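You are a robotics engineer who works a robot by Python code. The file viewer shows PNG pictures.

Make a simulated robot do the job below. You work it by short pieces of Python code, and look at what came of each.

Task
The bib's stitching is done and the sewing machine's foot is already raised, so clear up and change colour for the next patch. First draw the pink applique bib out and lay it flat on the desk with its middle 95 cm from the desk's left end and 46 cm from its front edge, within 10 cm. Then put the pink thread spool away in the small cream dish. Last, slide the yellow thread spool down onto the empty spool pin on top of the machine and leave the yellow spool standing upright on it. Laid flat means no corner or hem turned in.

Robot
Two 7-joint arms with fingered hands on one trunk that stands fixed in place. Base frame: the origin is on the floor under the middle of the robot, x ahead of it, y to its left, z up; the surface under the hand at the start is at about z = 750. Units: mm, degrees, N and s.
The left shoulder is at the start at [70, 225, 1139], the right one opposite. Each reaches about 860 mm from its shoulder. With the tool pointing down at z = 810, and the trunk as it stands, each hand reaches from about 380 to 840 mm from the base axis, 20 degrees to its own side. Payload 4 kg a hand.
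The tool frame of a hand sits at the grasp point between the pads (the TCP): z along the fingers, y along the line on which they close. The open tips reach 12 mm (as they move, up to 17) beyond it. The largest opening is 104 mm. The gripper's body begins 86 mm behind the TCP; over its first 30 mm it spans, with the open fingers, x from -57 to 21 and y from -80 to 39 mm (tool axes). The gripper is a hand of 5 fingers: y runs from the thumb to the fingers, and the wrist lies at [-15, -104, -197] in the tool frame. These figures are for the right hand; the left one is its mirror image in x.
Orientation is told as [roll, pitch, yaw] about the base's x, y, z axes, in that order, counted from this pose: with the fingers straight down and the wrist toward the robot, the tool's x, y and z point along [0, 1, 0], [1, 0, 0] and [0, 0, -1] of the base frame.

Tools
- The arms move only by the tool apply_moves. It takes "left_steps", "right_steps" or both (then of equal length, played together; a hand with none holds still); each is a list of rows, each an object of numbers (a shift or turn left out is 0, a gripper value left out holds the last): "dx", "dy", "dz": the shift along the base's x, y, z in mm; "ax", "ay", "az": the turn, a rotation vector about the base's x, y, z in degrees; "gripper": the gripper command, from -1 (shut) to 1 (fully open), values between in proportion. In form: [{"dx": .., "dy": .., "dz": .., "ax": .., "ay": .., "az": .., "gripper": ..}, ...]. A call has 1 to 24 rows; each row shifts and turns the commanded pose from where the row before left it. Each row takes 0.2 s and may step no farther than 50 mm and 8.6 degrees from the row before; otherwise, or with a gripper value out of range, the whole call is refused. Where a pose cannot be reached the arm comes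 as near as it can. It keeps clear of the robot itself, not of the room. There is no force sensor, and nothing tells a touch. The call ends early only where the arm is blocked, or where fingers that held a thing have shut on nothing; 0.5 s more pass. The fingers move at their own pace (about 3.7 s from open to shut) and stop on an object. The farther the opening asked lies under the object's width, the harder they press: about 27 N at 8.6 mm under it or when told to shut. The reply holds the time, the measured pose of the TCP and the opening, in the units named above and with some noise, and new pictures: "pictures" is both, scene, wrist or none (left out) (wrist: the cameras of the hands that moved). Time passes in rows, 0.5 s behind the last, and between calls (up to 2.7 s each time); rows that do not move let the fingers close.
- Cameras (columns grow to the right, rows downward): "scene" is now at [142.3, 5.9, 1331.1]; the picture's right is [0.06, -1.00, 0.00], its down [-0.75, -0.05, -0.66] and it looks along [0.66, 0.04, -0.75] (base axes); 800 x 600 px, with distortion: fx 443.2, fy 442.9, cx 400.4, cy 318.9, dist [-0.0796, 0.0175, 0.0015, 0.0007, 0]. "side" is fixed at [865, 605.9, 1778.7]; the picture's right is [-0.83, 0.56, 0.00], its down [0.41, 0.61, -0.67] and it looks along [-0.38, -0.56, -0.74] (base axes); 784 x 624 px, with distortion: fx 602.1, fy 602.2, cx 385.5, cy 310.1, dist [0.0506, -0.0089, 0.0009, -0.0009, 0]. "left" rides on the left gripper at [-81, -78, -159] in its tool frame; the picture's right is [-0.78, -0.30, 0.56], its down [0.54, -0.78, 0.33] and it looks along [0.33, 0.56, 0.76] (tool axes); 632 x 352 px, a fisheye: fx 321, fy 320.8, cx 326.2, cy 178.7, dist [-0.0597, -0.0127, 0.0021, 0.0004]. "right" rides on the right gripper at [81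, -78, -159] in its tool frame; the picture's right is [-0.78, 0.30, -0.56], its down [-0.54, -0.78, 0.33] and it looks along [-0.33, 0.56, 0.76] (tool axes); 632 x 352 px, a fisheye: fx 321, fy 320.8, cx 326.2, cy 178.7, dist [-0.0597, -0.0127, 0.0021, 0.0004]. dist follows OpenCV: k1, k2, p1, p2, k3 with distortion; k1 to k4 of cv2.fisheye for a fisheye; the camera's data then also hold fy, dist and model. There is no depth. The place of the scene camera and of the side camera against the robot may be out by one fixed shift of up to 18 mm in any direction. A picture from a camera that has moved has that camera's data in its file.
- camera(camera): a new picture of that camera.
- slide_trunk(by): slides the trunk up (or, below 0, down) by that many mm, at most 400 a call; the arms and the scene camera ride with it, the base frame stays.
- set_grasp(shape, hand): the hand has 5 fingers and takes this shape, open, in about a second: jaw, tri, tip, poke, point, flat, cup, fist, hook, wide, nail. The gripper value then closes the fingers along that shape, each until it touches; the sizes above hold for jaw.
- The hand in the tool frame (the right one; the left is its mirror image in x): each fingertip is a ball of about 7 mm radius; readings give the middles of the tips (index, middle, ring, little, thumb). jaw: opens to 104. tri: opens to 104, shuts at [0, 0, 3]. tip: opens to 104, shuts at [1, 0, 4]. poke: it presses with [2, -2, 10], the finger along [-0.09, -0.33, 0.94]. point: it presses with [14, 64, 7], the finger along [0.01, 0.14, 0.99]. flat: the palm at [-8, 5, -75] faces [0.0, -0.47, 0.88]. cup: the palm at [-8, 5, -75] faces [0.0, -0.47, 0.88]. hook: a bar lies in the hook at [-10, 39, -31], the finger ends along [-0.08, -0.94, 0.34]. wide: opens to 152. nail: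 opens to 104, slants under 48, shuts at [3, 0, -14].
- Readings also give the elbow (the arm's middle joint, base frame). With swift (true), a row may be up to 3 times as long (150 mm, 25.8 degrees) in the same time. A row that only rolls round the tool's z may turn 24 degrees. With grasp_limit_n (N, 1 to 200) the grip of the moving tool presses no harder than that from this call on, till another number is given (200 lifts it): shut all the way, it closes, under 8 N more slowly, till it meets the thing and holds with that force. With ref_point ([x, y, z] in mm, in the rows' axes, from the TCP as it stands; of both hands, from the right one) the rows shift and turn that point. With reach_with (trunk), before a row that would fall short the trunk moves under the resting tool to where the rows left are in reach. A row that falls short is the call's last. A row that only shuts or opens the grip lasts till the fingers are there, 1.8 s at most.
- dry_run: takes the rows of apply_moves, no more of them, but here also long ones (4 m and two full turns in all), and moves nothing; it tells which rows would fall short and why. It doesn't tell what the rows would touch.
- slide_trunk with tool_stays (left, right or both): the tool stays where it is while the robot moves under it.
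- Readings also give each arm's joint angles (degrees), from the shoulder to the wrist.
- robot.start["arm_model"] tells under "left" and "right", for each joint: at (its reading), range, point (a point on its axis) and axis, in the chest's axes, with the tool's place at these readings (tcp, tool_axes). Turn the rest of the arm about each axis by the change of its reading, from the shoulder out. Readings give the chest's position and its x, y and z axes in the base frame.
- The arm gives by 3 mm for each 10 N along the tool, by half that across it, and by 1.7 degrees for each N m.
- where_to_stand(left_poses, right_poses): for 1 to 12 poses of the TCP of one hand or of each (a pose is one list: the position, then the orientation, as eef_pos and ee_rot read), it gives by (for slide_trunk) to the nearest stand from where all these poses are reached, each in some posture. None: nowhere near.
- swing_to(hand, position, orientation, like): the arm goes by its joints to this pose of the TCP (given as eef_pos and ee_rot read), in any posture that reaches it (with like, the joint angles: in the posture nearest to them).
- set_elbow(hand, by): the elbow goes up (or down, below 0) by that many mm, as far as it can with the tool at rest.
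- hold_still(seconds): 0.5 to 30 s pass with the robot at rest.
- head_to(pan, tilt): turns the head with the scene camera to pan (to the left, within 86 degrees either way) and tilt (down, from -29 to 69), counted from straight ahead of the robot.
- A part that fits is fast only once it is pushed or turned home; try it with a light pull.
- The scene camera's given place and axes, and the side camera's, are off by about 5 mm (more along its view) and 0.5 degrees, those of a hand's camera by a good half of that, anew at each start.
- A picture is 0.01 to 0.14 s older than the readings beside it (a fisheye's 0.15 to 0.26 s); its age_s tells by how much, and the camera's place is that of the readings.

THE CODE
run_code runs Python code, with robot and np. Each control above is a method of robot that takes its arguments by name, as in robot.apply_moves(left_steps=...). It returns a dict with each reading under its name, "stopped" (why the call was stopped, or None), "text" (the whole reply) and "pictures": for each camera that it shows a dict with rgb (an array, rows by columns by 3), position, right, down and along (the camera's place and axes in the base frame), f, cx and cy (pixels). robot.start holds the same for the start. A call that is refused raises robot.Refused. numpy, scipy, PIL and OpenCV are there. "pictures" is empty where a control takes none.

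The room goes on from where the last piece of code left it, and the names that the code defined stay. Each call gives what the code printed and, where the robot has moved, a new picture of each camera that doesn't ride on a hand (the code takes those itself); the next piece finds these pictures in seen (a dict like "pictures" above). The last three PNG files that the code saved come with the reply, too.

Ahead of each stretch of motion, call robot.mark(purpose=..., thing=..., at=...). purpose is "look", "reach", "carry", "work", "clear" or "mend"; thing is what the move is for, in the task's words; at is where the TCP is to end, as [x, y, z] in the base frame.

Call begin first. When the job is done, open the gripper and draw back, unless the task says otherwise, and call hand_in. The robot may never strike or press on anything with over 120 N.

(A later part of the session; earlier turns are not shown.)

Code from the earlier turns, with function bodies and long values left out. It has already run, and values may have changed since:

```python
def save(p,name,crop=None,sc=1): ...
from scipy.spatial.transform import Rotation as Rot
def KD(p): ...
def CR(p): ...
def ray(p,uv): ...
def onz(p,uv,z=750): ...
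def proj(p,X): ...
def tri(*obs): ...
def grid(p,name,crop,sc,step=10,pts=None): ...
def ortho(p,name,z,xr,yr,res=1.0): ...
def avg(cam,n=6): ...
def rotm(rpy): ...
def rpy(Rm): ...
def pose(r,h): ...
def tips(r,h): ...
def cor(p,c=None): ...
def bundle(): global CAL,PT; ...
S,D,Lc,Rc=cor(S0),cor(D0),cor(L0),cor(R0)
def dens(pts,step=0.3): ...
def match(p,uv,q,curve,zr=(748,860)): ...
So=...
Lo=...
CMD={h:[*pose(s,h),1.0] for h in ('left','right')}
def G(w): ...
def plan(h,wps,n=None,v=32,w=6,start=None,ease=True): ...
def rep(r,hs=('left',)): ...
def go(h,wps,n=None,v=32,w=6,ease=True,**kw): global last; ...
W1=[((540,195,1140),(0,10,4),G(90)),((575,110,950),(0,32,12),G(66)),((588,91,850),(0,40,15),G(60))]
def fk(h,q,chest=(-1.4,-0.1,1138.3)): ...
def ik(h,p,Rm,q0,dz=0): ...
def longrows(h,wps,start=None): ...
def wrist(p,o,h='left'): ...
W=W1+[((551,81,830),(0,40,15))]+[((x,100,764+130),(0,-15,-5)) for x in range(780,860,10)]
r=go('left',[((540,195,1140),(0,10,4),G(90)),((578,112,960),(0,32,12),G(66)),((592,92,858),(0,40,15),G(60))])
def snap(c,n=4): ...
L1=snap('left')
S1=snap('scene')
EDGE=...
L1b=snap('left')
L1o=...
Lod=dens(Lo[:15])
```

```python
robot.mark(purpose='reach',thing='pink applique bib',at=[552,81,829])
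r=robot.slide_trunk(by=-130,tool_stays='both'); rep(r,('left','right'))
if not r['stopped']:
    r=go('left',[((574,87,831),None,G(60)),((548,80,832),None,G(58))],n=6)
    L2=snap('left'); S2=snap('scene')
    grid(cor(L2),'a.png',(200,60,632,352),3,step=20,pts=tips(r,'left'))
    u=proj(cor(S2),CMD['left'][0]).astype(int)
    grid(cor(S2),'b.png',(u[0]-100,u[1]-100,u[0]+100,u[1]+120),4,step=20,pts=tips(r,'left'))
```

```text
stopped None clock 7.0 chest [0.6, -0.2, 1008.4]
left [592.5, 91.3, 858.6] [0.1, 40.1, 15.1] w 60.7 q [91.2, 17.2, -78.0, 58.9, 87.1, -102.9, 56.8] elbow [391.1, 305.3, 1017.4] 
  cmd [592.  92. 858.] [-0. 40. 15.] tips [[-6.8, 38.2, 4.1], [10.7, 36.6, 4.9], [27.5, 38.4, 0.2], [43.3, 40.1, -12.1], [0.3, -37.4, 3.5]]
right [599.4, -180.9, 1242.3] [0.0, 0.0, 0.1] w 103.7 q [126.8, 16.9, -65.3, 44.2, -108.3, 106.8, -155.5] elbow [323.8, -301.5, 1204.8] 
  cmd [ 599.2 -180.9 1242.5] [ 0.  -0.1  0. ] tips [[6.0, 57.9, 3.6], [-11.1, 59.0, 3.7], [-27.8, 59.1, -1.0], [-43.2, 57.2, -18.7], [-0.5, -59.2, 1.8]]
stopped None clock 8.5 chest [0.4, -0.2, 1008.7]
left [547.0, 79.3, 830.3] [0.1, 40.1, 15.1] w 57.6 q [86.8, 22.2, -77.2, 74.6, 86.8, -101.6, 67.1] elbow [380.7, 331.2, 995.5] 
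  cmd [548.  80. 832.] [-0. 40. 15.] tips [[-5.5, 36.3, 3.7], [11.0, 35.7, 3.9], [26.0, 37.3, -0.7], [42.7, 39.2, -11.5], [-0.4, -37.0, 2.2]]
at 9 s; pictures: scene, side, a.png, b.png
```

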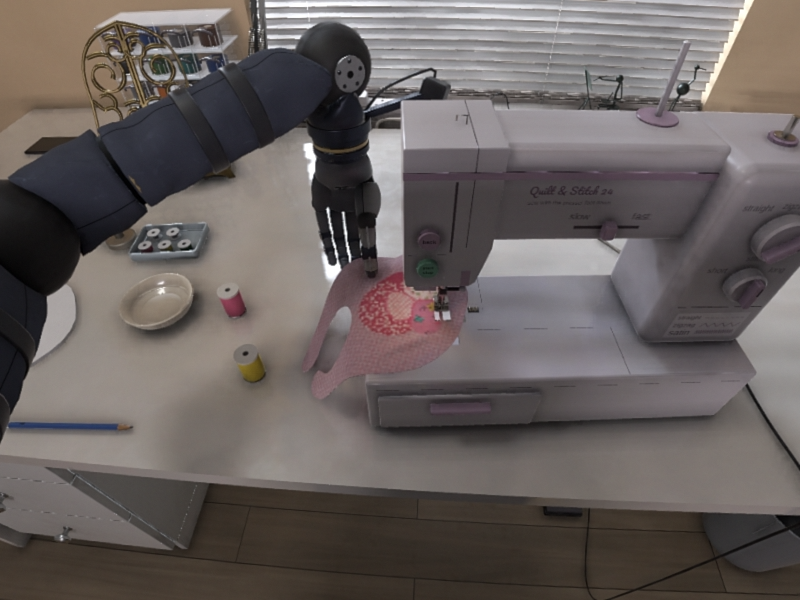

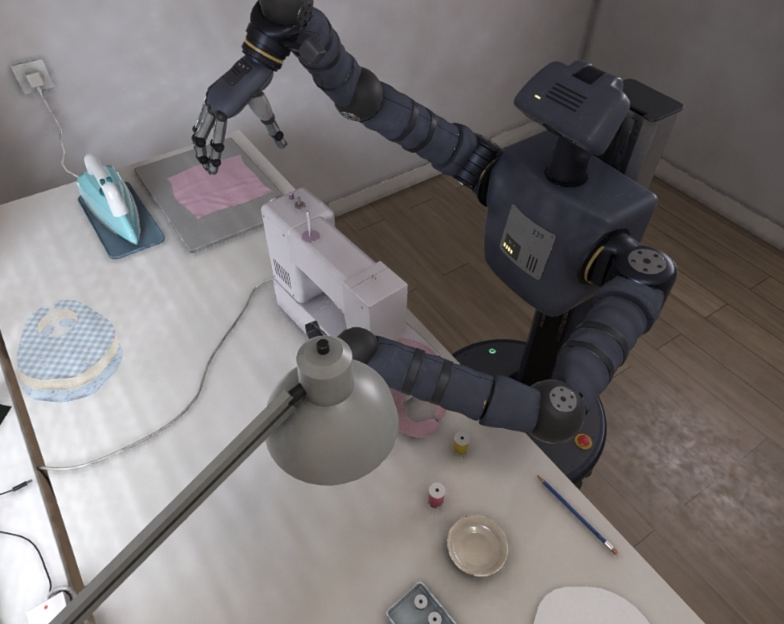

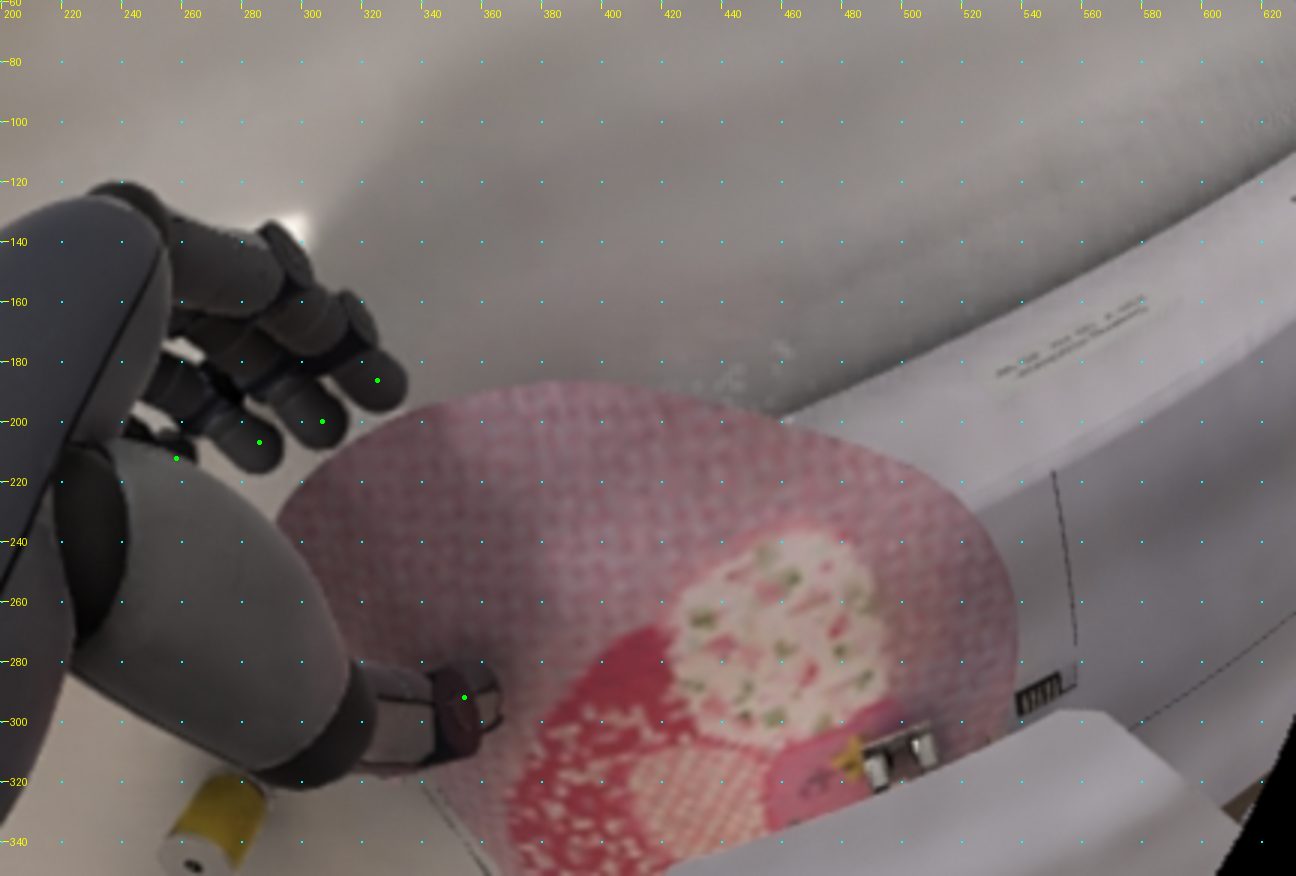

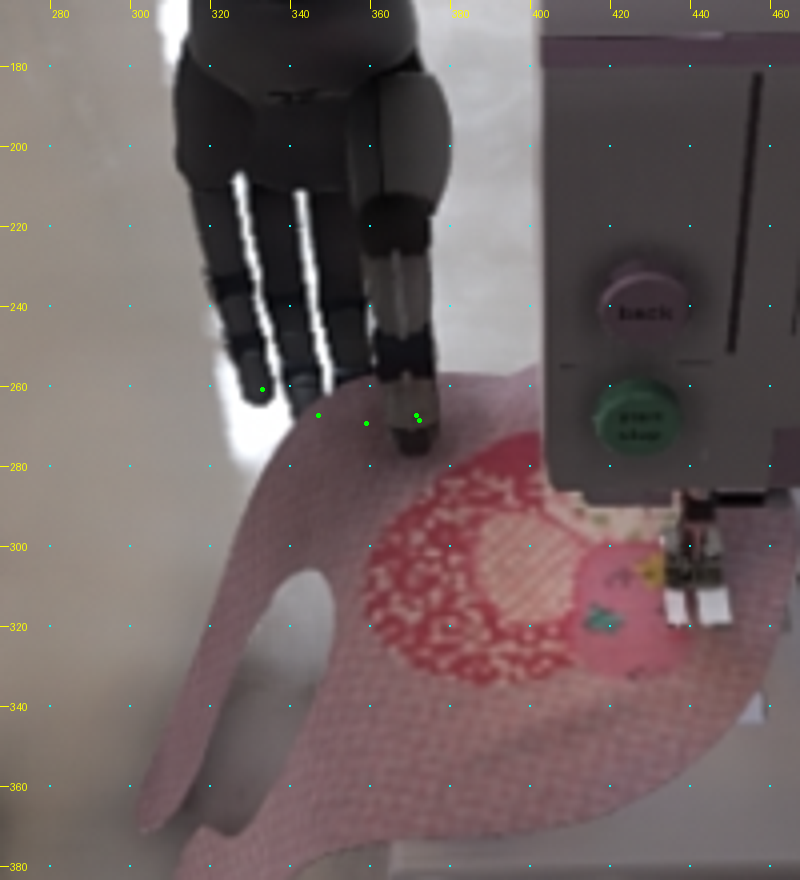

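```python
def rowsgo(h,rows,**kw):
    global last
    last=robot.apply_moves(**{h+'_steps':rows},**kw)
    p,Rm,g=CMD[h]; p=p.copy()
    for w in rows:
        p+=np.array([w.get(k,0) for k in ('dx','dy','dz')]); Rm=Rot.from_rotvec([w.get(k,0) for k in ('ax','ay','az')],degrees=True).as_matrix()@Rm; g=w.get('gripper',g)
    CMD[h]=[p,Rm,g]; rep(last,(h,))
    if last['stopped']: print(last['text'])
    return last
r=rowsgo('left',[dict(dx=.7,dy=.5,dz=1,gripper=-1)]*3+[dict(gripper=-1)]*8,grasp_limit_n=15)
def look(h='left',crop=(200,60,632,352),sc=3):
    global Lk,Sk
    Lk=snap(h); Sk=snap('scene')
    grid(cor(Lk),'a.png',crop,sc,step=20,pts=tips(last,h))
    u=proj(cor(Sk),CMD[h][0]).astype(int)
    grid(cor(Sk),'b.png',(u[0]-100,u[1]-80,u[0]+100,u[1]+140),4,step=20,pts=tips(last,h))
look()
```

```text
stopped None clock 11.2 chest [0.5, -0.2, 1008.7]
left [549.1, 81.4, 835.5] [0.2, 40.2, 15.2] w 0.2 q [87.2, 22.2, -77.0, 74.1, 87.0, -102.1, 66.6] elbow [382.9, 334.9, 997.3] 
  cmd [550.1  81.5 835. ] [-0. 40. 15.] tips [[-6.4, 3.5, 5.1], [10.9, 0.8, 4.8], [27.6, 0.0, 1.0], [43.2, 2.0, -12.1], [-0.1, -7.5, 4.1]]
at 12 s; pictures: scene, side, a.png, b.png
```

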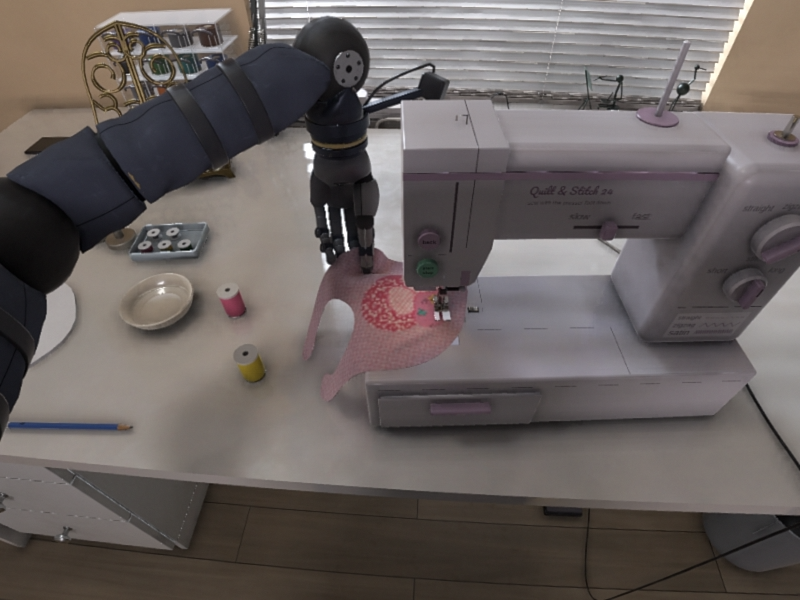

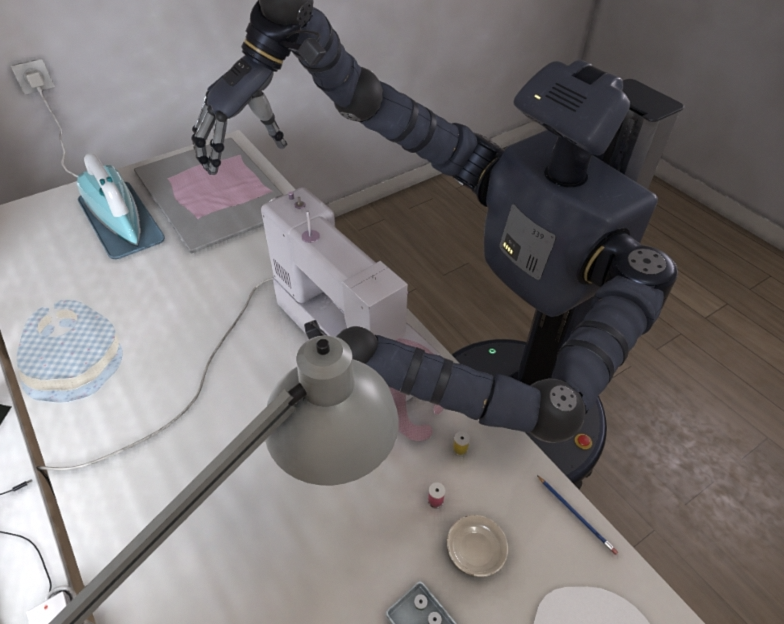

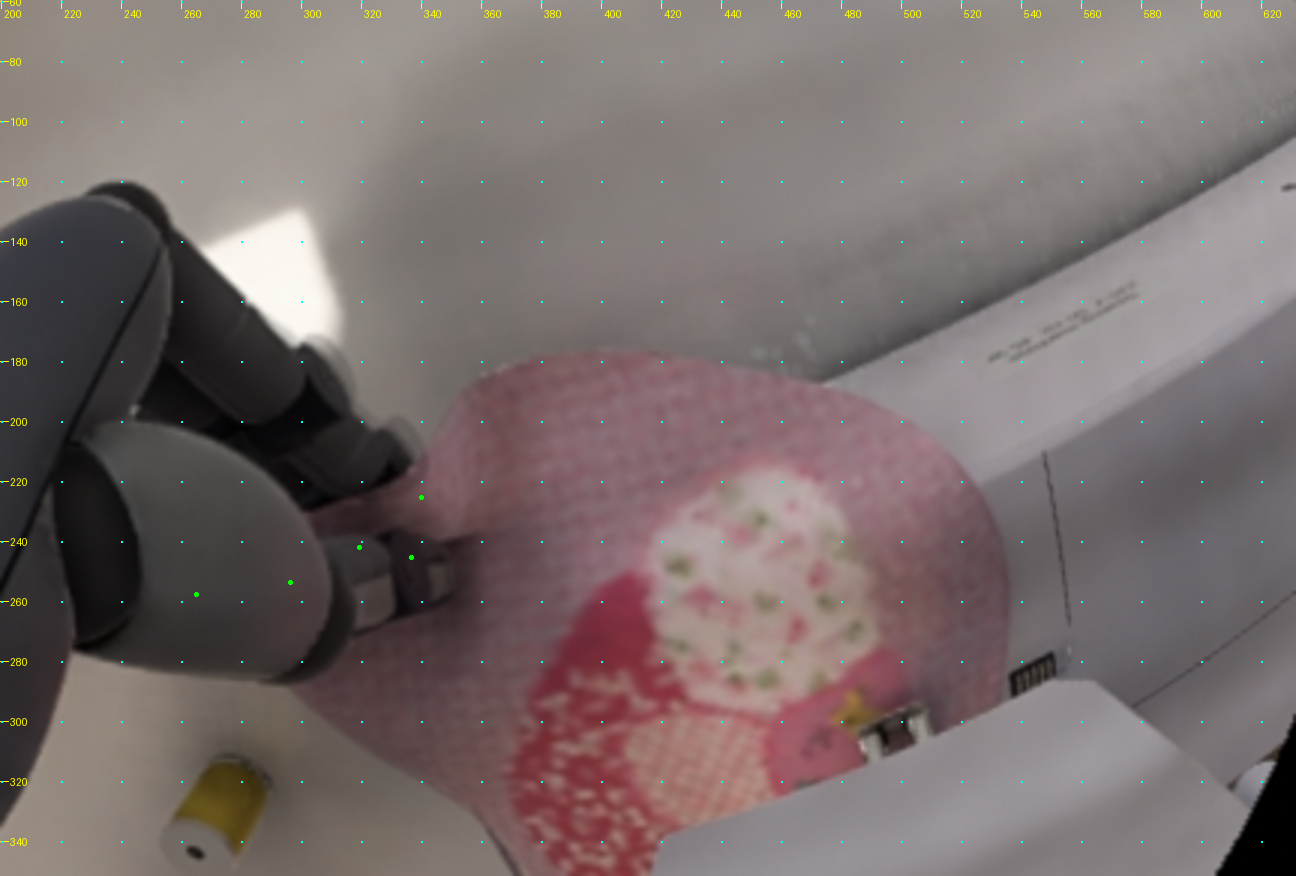

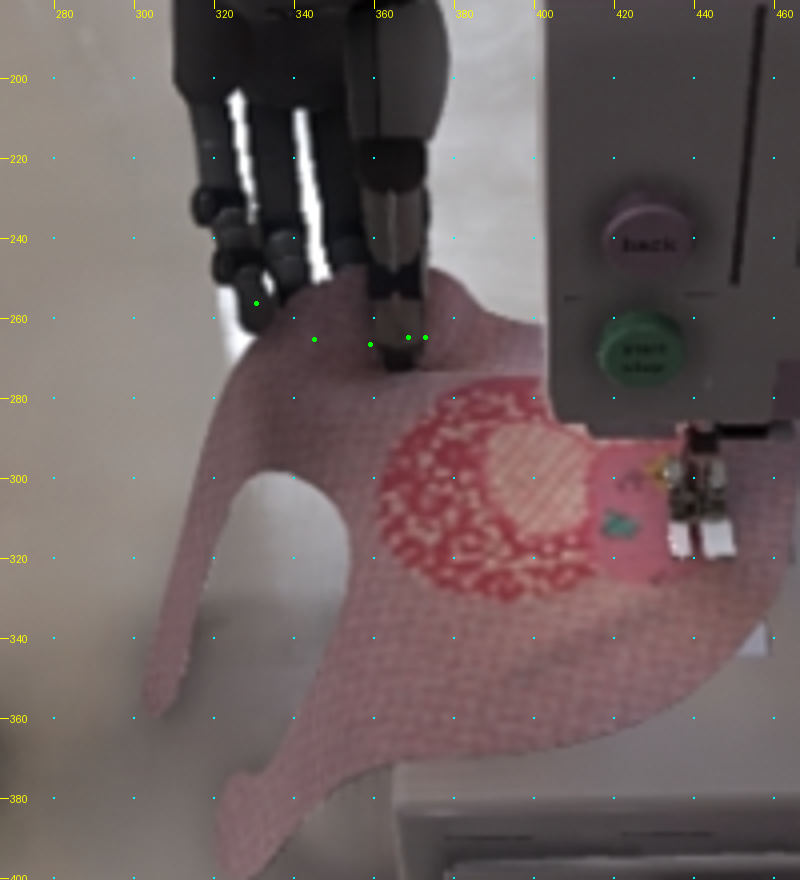

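```python
robot.mark(purpose='carry',thing='pink applique bib',at=[830,105,768])
r=go('left',[((595,96,837),(0,34,12),None),((650,104,837),(0,25,7),None)],v=14,w=3)
look()
```

```text
stopped None clock 14.4 chest [0.5, -0.1, 1008.4]
left [650.4, 103.5, 836.9] [-0.1, 25.3, 6.8] w 0.2 q [90.5, 16.8, -80.0, 57.6, 76.4, -90.7, 46.7] elbow [390.9, 301.8, 1016.6] 
  cmd [650. 104. 837.] [ 0. 25.  7.] tips [[-2.1, 4.3, 3.8], [10.0, -0.2, 3.6], [27.7, 0.0, -0.5], [42.9, 1.5, -12.5], [1.0, -8.9, 3.9]]
at 15 s; pictures: scene, side, a.png, b.png
```

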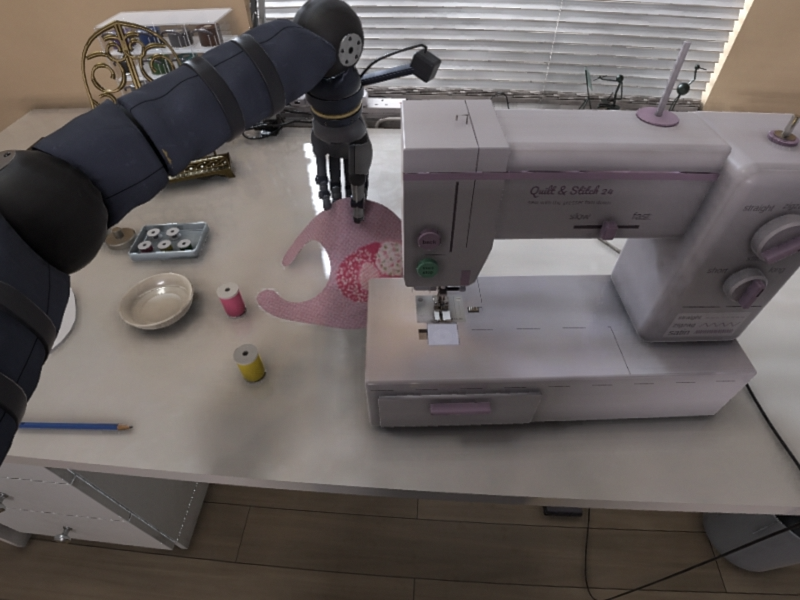

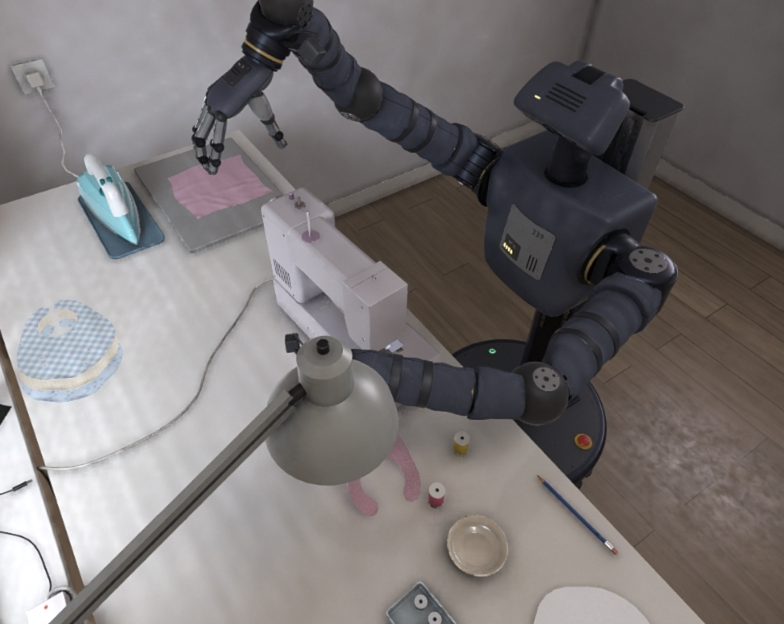

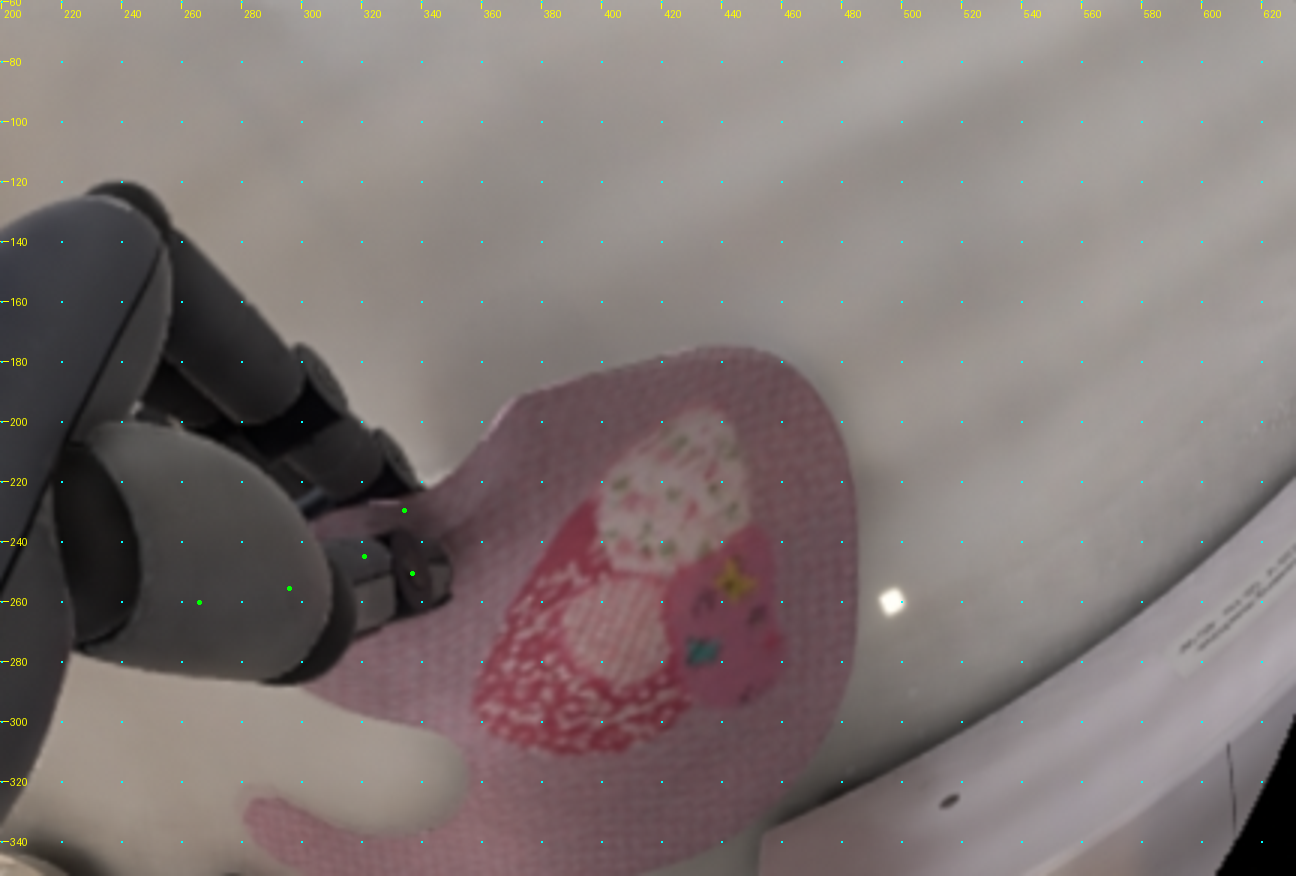

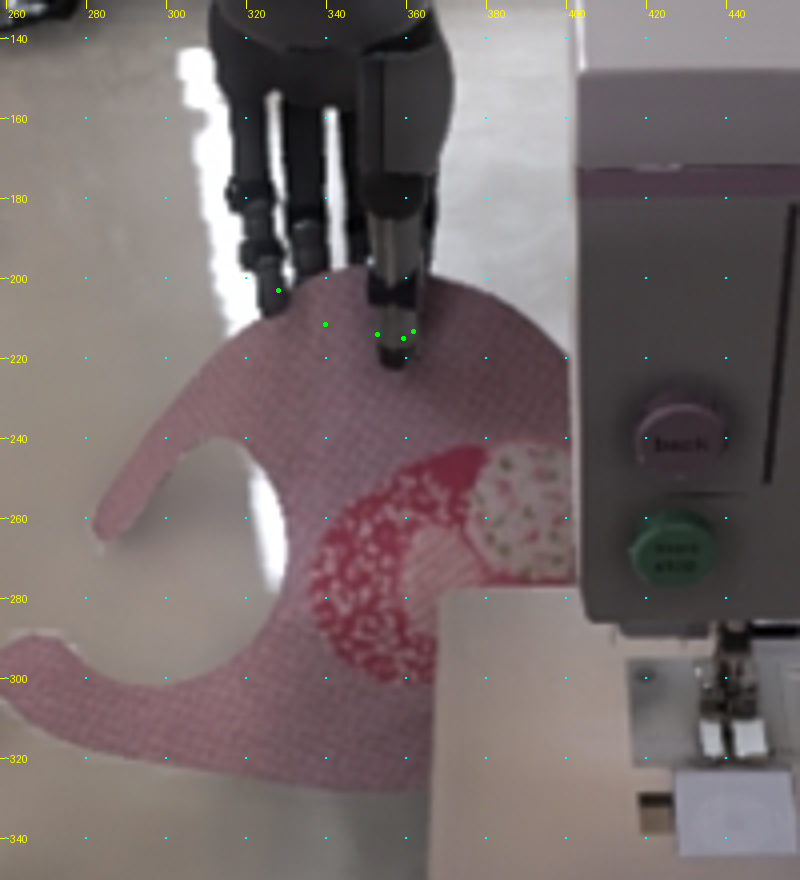

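```python
W=[((740,102,802),(0,7,2),None),((828,102,769),(0,-13,-3),None)]
print([np.linalg.norm(wrist(w[0],w[1])-(70,225,1008.5)).round() for w in W])
rows,e=plan('left',W,v=16,w=3.5); t=robot.dry_run(left_steps=rows)['text']; print(t)
if t.startswith('every row'):
    r=go('left',W,v=16,w=3.5)
    look()
    ortho(cor(Lk),'c.png',752,(600,950),(-100,300),0.5)
```

```text
[np.float64(601.0), np.float64(626.0)]
every row is in reach
left fingertips at the last pose, as now bent (base frame): [[832.0, 99.0, 765.0], [829.0, 112.0, 764.0], [829.0, 130.0, 768.0], [828.0, 145.0, 780.0], [821.0, 103.0, 763.0]]
stopped None clock 18.4 chest [-0.9, 0.6, 1009.7]
left [829.6, 101.1, 769.3] [0.2, -12.9, -2.9] w 0.2 q [81.6, 6.3, -83.6, 32.7, 53.7, -41.8, 36.3] elbow [395.8, 240.5, 962.5] 
  cmd [828. 102. 769.] [ -0. -13.  -3.] tips [[-2.1, 4.3, 3.8], [10.0, -0.2, 3.6], [27.7, 0.0, -0.5], [42.9, 1.5, -12.5], [1.0, -8.9, 3.9]]
at 18 s; pictures: scene, side, a.png, b.png, c.png
```

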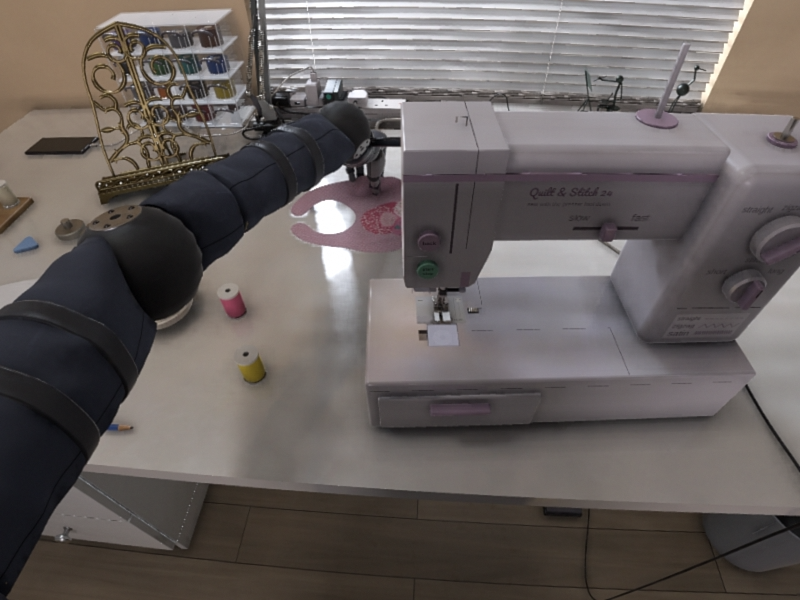

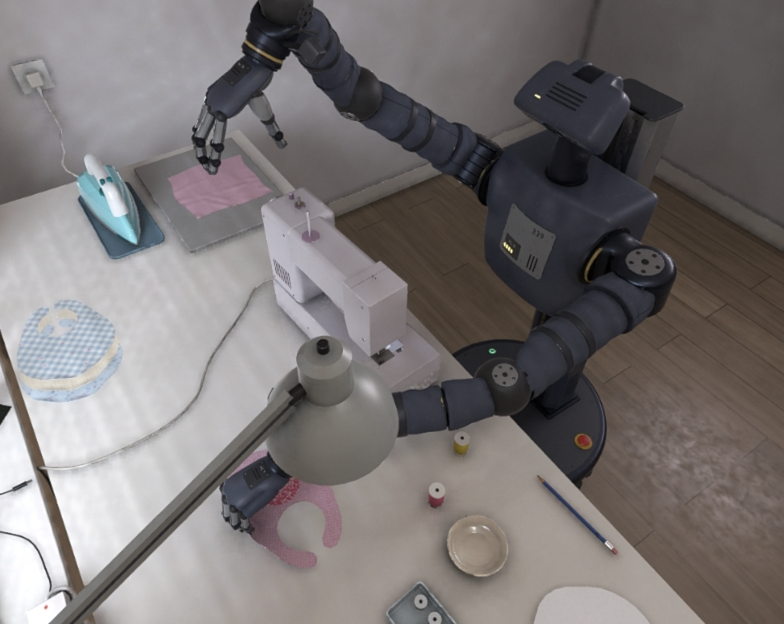

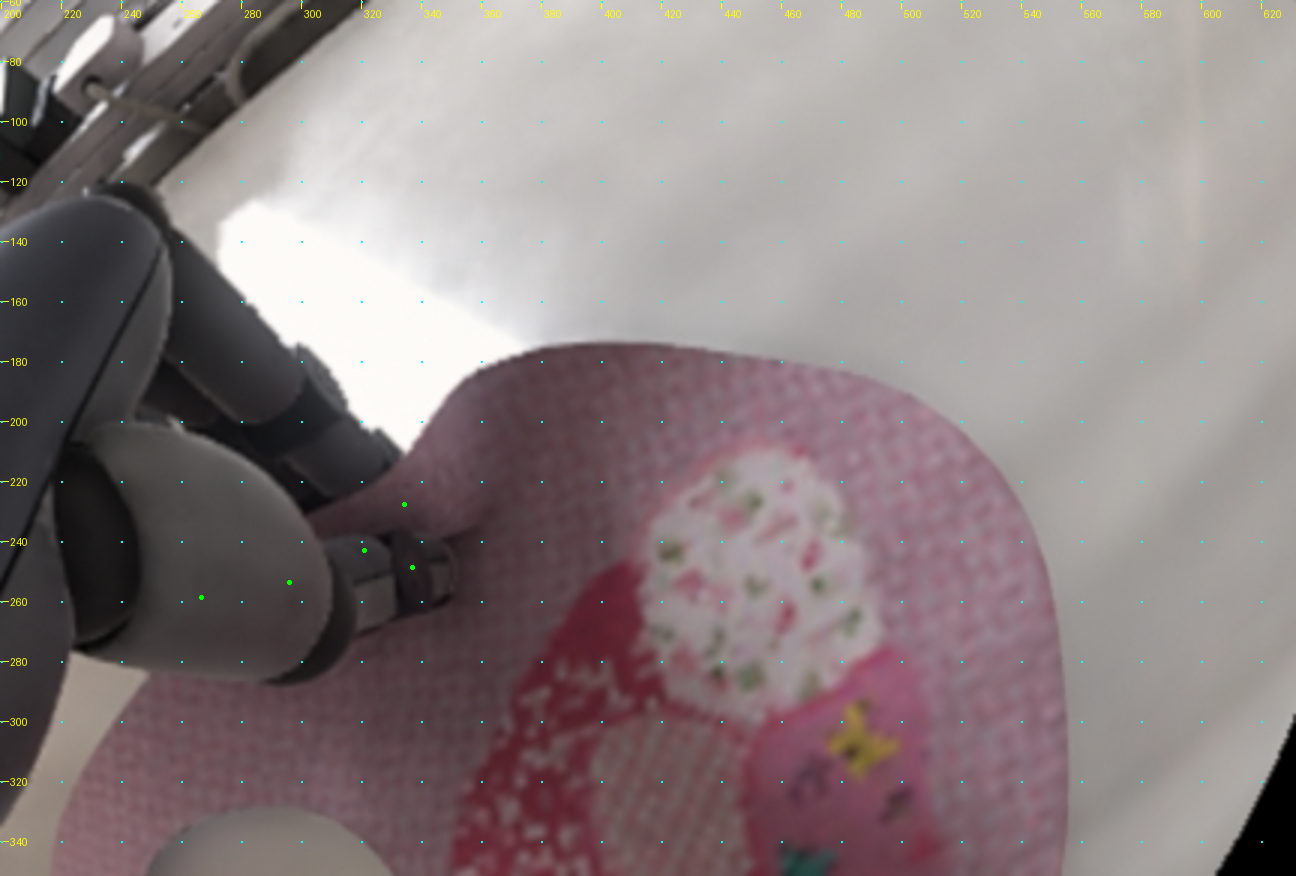

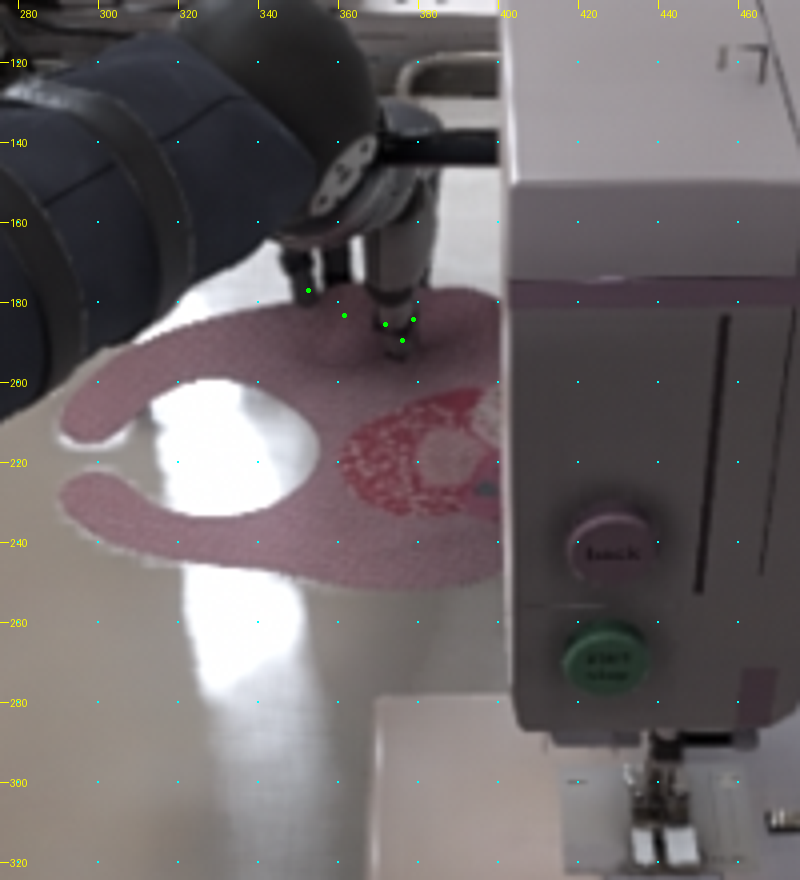

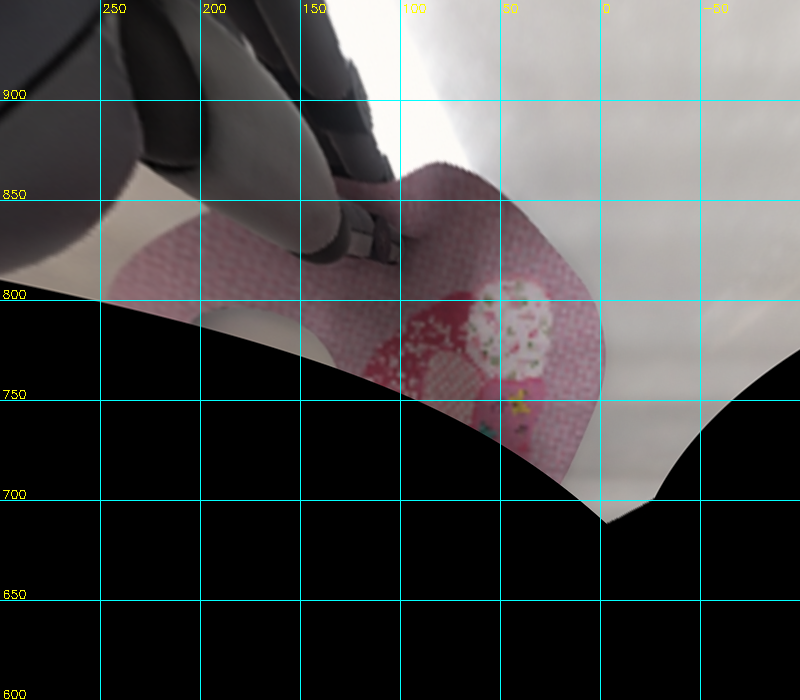

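```python
robot.mark(purpose='clear',thing='pink applique bib',at=[770,150,880])
rows=[dict(dx=1.2,dz=1.2,ay=-.35,gripper=G(62))]*10
st=[CMD['left'][0]+[12,0,12],Rot.from_rotvec([0,-3.5,0],degrees=True).as_matrix()@CMD['left'][1],G(62)]
r2,e=plan('left',[((836,106,815),(0,-15,-3),None),((770,150,880),(0,-10,-3),None)],v=24,start=st)
r=rowsgo('left',rows+r2)
Lk=snap('left'); Sk=snap('scene'); Dk=snap('side'); Rk=snap('right')
ortho(cor(Rk),'a.png',751,(600,950),(-100,350),0.6)
ortho(cor(Dk),'b.png',751,(600,950),(-100,350),0.6)
save(Lk,'c.png',sc=2)
```

```text
stopped None clock 22.8 chest [-0.2, 0.1, 1006.9]
left [770.1, 149.5, 880.6] [0.0, -10.1, -3.0] w 63.2 q [92.2, 24.8, -84.3, 62.7, 59.4, -59.0, 41.6] elbow [378.3, 347.0, 1019.7] 
  cmd [770. 150. 880.] [  0. -10.  -3.] tips [[-6.5, 38.3, 3.7], [11.3, 38.6, 3.6], [27.2, 38.8, 0.1], [43.1, 39.9, -12.1], [0.0, -38.8, 3.3]]
at 23 s; pictures: scene, side, a.png, b.png, c.png
```

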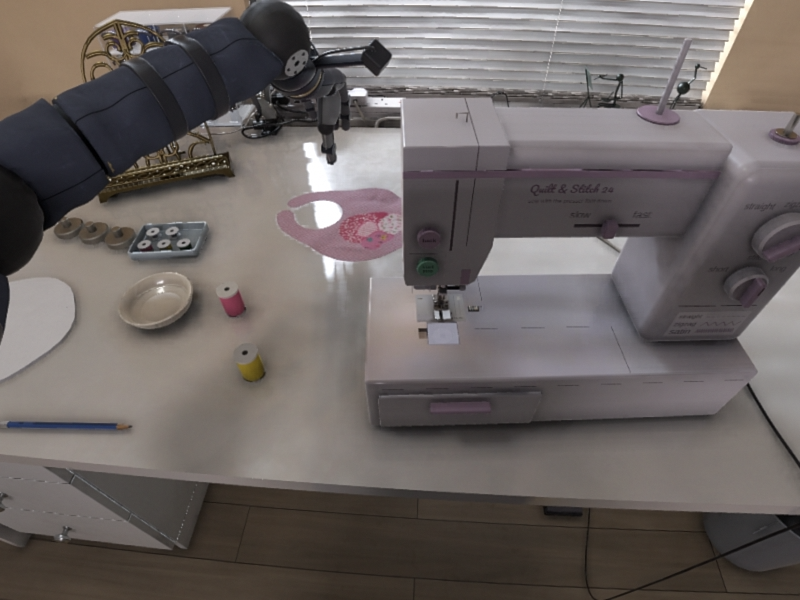

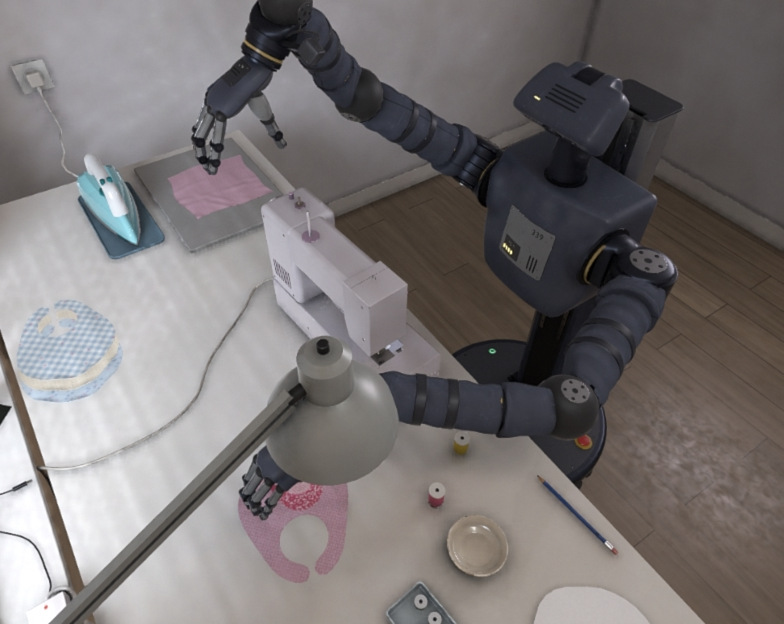

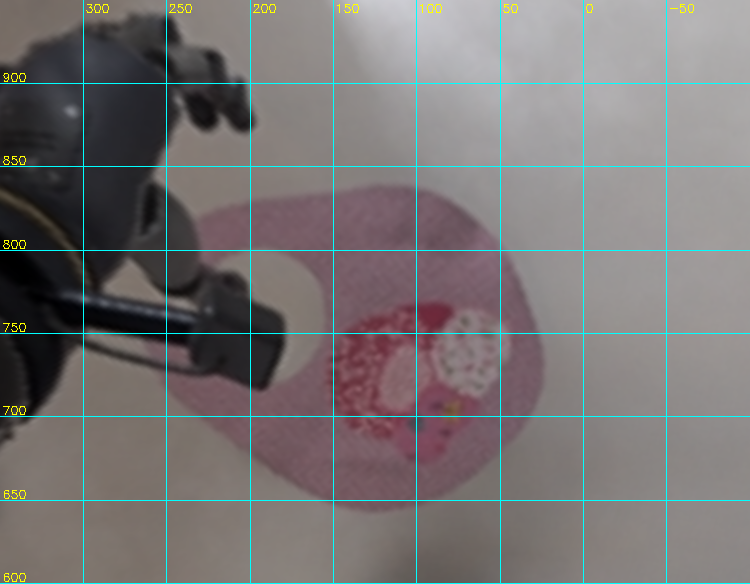

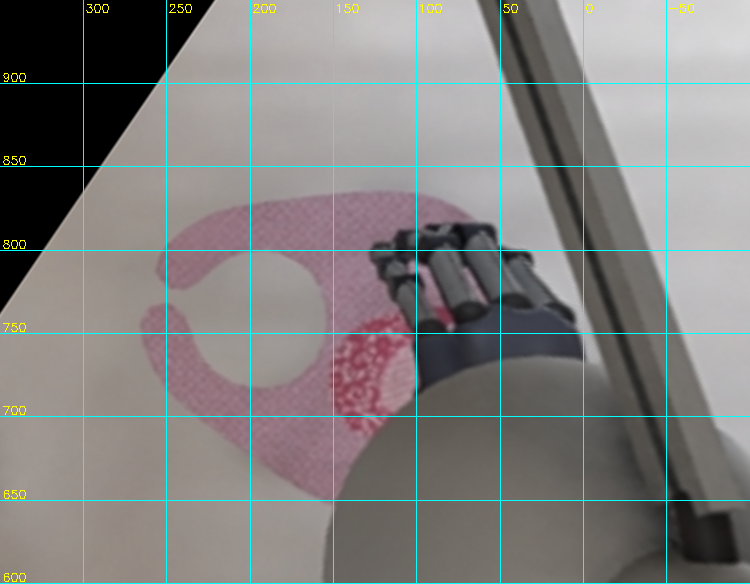

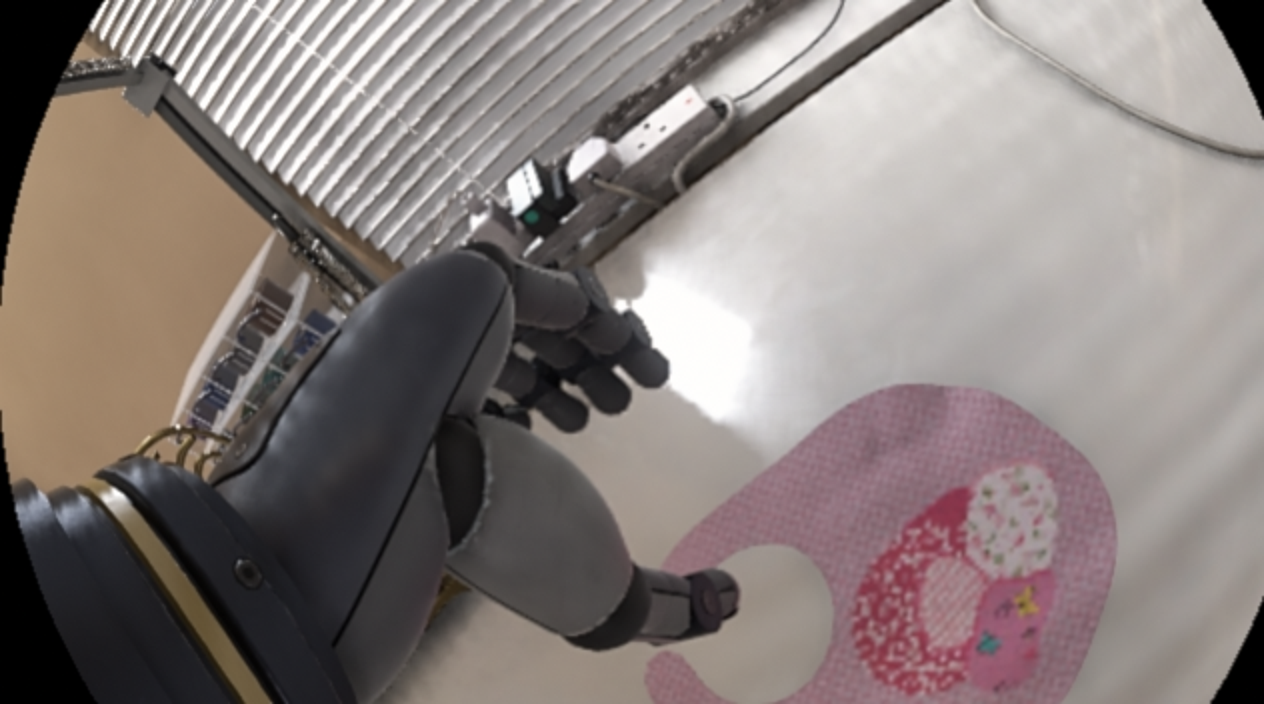

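```python
print('left end by left cam',onz(Lc,(224,295)),onz(Lc,(236,345)))
rimS=[(198,330.3),(210,332),(219,340),(221.7,350),(219,362),(210,374),(198,381),(184,383),(170,380.5),(161,373),(159,362),(163,350),(172,340),(184,333.5)]
rimD=[(475,515),(490,519),(502,531),(507.5,547),(505,562),(495,573),(480,576.3),(463,571),(451,559),(446.5,543),(449,528),(460,518)]
rimL=[(444,281),(456,284),(464,293),(465,302),(461,314),(451,323),(440,325.3),(428,321),(421,311),(420.5,301),(425,290),(434,283)]
def fitc(P):
    A=np.c_[2*P[:,:2],np.ones(len(P))]; x=np.linalg.lstsq(A,(P[:,:2]**2).sum(1),rcond=None)[0]; return np.r_[x[:2],np.sqrt(x[2]+x[0]**2+x[1]**2)]
for z in (770,775,780): print(z,[fitc(np.array([onz(p,u,z) for u in us])) for p,us in ((S,rimS),(D,rimD),(Lc,rimL))])
print('floor',tri((S,(195,363)),(D,(476,549)),(Lc,(445,302.5))),np.linalg.norm(onz(D,(460,549),756)-onz(D,(492,549),756)))
ortho(Lc,'a.png',750,(400,1300),(600,1200),1.2)
grid(cor(Sk),'b.png',(110,260,290,400),6,pts=[PT['pink'],PT['yel']])
```

```text
left end by left cam [ 823.72 1049.01  750.  ] [ 637.34 1045.84  750.  ]
770 [array([531.32, 373.91,  51.37]), array([528.37, 371.44,  50.4 ]), array([530.59, 374.68,  50.46])]
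775 [array([527.85, 370.66,  50.91]), array([530.09, 372.62,  50.15]), array([530.19, 373.58,  50.09])]
780 [array([524.38, 367.42,  50.45]), array([531.8 , 373.8 ,  49.89]), array([529.78, 372.47,  49.72])]
floor (array([529.5, 372.4, 753.5]), [0.3, 0.8, 0.9]) 53.355556171282856
at 23 s; pictures: a.png, b.png
```

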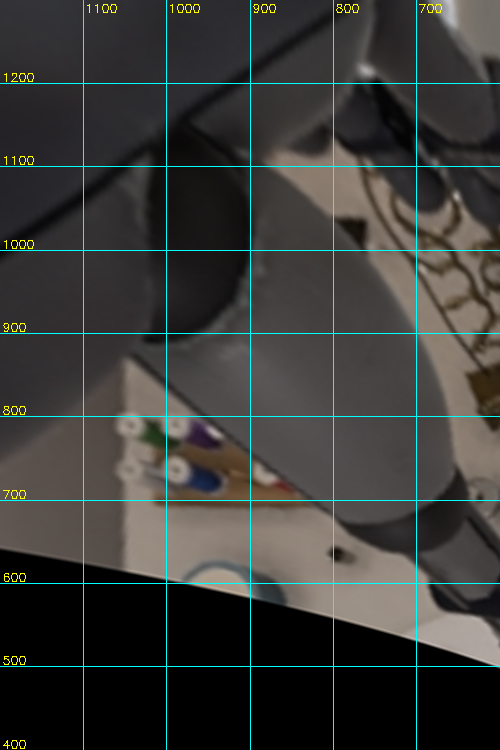

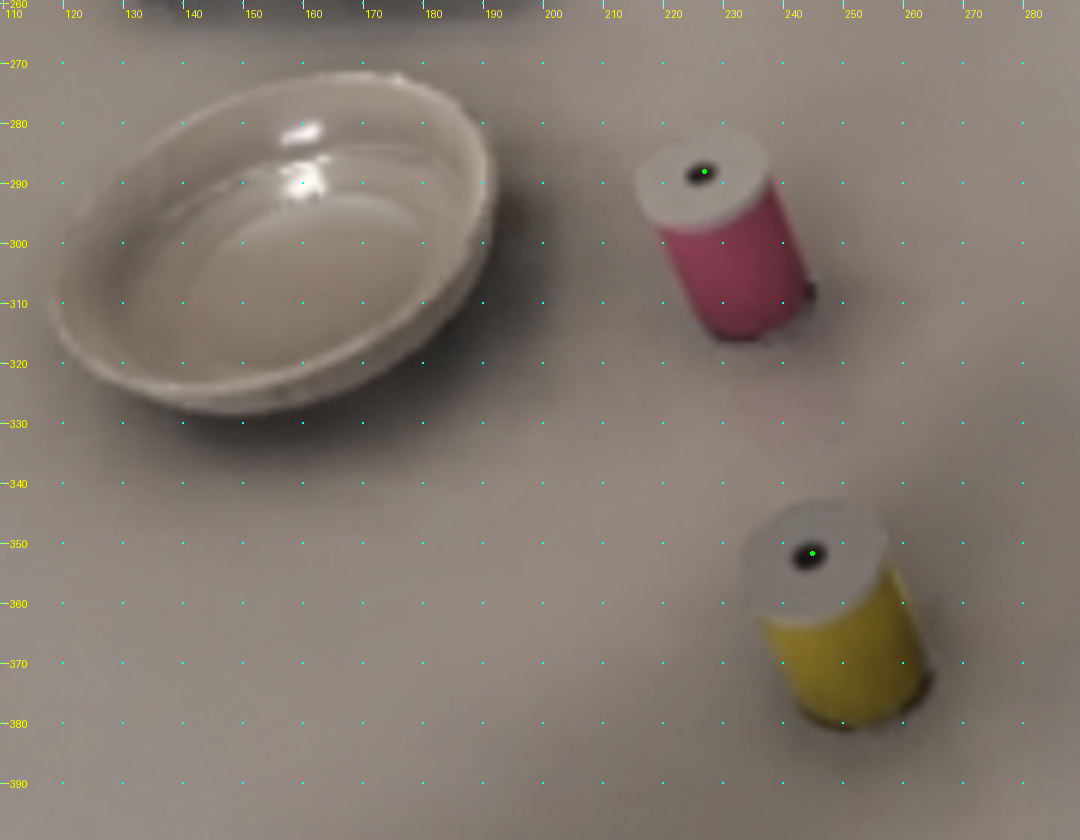

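```python
robot.mark(purpose='reach',thing='pink thread spool',at=[533.5,264,782])
r=robot.slide_trunk(by=170,tool_stays='both'); rep(r,('left','right'))
if not r['stopped']:
    r=go('left',[((620,240,868),(0,-4,-1),G(56)),((533.5,264,822),(0,0,0),G(52))])
    look()
    grid(cor(Lk),'a.png',(260,150,420,310),6,pts=np.r_[tips(last,'left'),[PT['pink']]])
```

```text
stopped None clock 25.8 chest [0.1, -0.6, 1175.8]
left [770.8, 150.0, 879.5] [0.0, -10.1, -3.0] w 63.2 q [77.5, 22.9, -89.1, 58.2, 47.4, -44.1, 50.3] elbow [374.7, 334.8, 1110.4] 
  cmd [770. 150. 880.] [  0. -10.  -3.] tips [[-6.5, 38.3, 3.7], [11.3, 38.6, 3.6], [27.2, 38.8, 0.1], [43.1, 39.9, -12.1], [0.0, -38.8, 3.3]]
right [599.2, -181.0, 1244.4] [0.0, -0.1, 0.0] w 103.7 q [106.2, 34.5, -65.4, 84.2, -108.5, 100.0, -135.7] elbow [340.4, -399.2, 1263.2] 
  cmd [ 599.2 -180.9 1242.5] [ 0.  -0.1  0. ] tips [[6.0, 57.9, 3.6], [-11.1, 59.0, 3.7], [-27.8, 59.1, -1.0], [-43.2, 57.2, -18.7], [-0.5, -59.2, 1.8]]
stopped None clock 28.7 chest [0.8, -0.0, 1178.1]
left [533.6, 265.9, 821.7] [0.0, -0.2, -0.1] w 51.7 q [68.3, 61.0, -92.8, 110.8, 35.8, -54.8, 68.9] elbow [234.8, 503.0, 1112.7] 
  cmd [533.5 264.  822. ] [-0.  0.  0.] tips [[-6.1, 34.0, 3.5], [10.7, 32.8, 3.7], [27.0, 33.6, -0.8], [43.3, 36.8, -12.7], [-0.1, -33.6, 2.8]]
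at 29 s; pictures: scene, side, b.png, a.png
```

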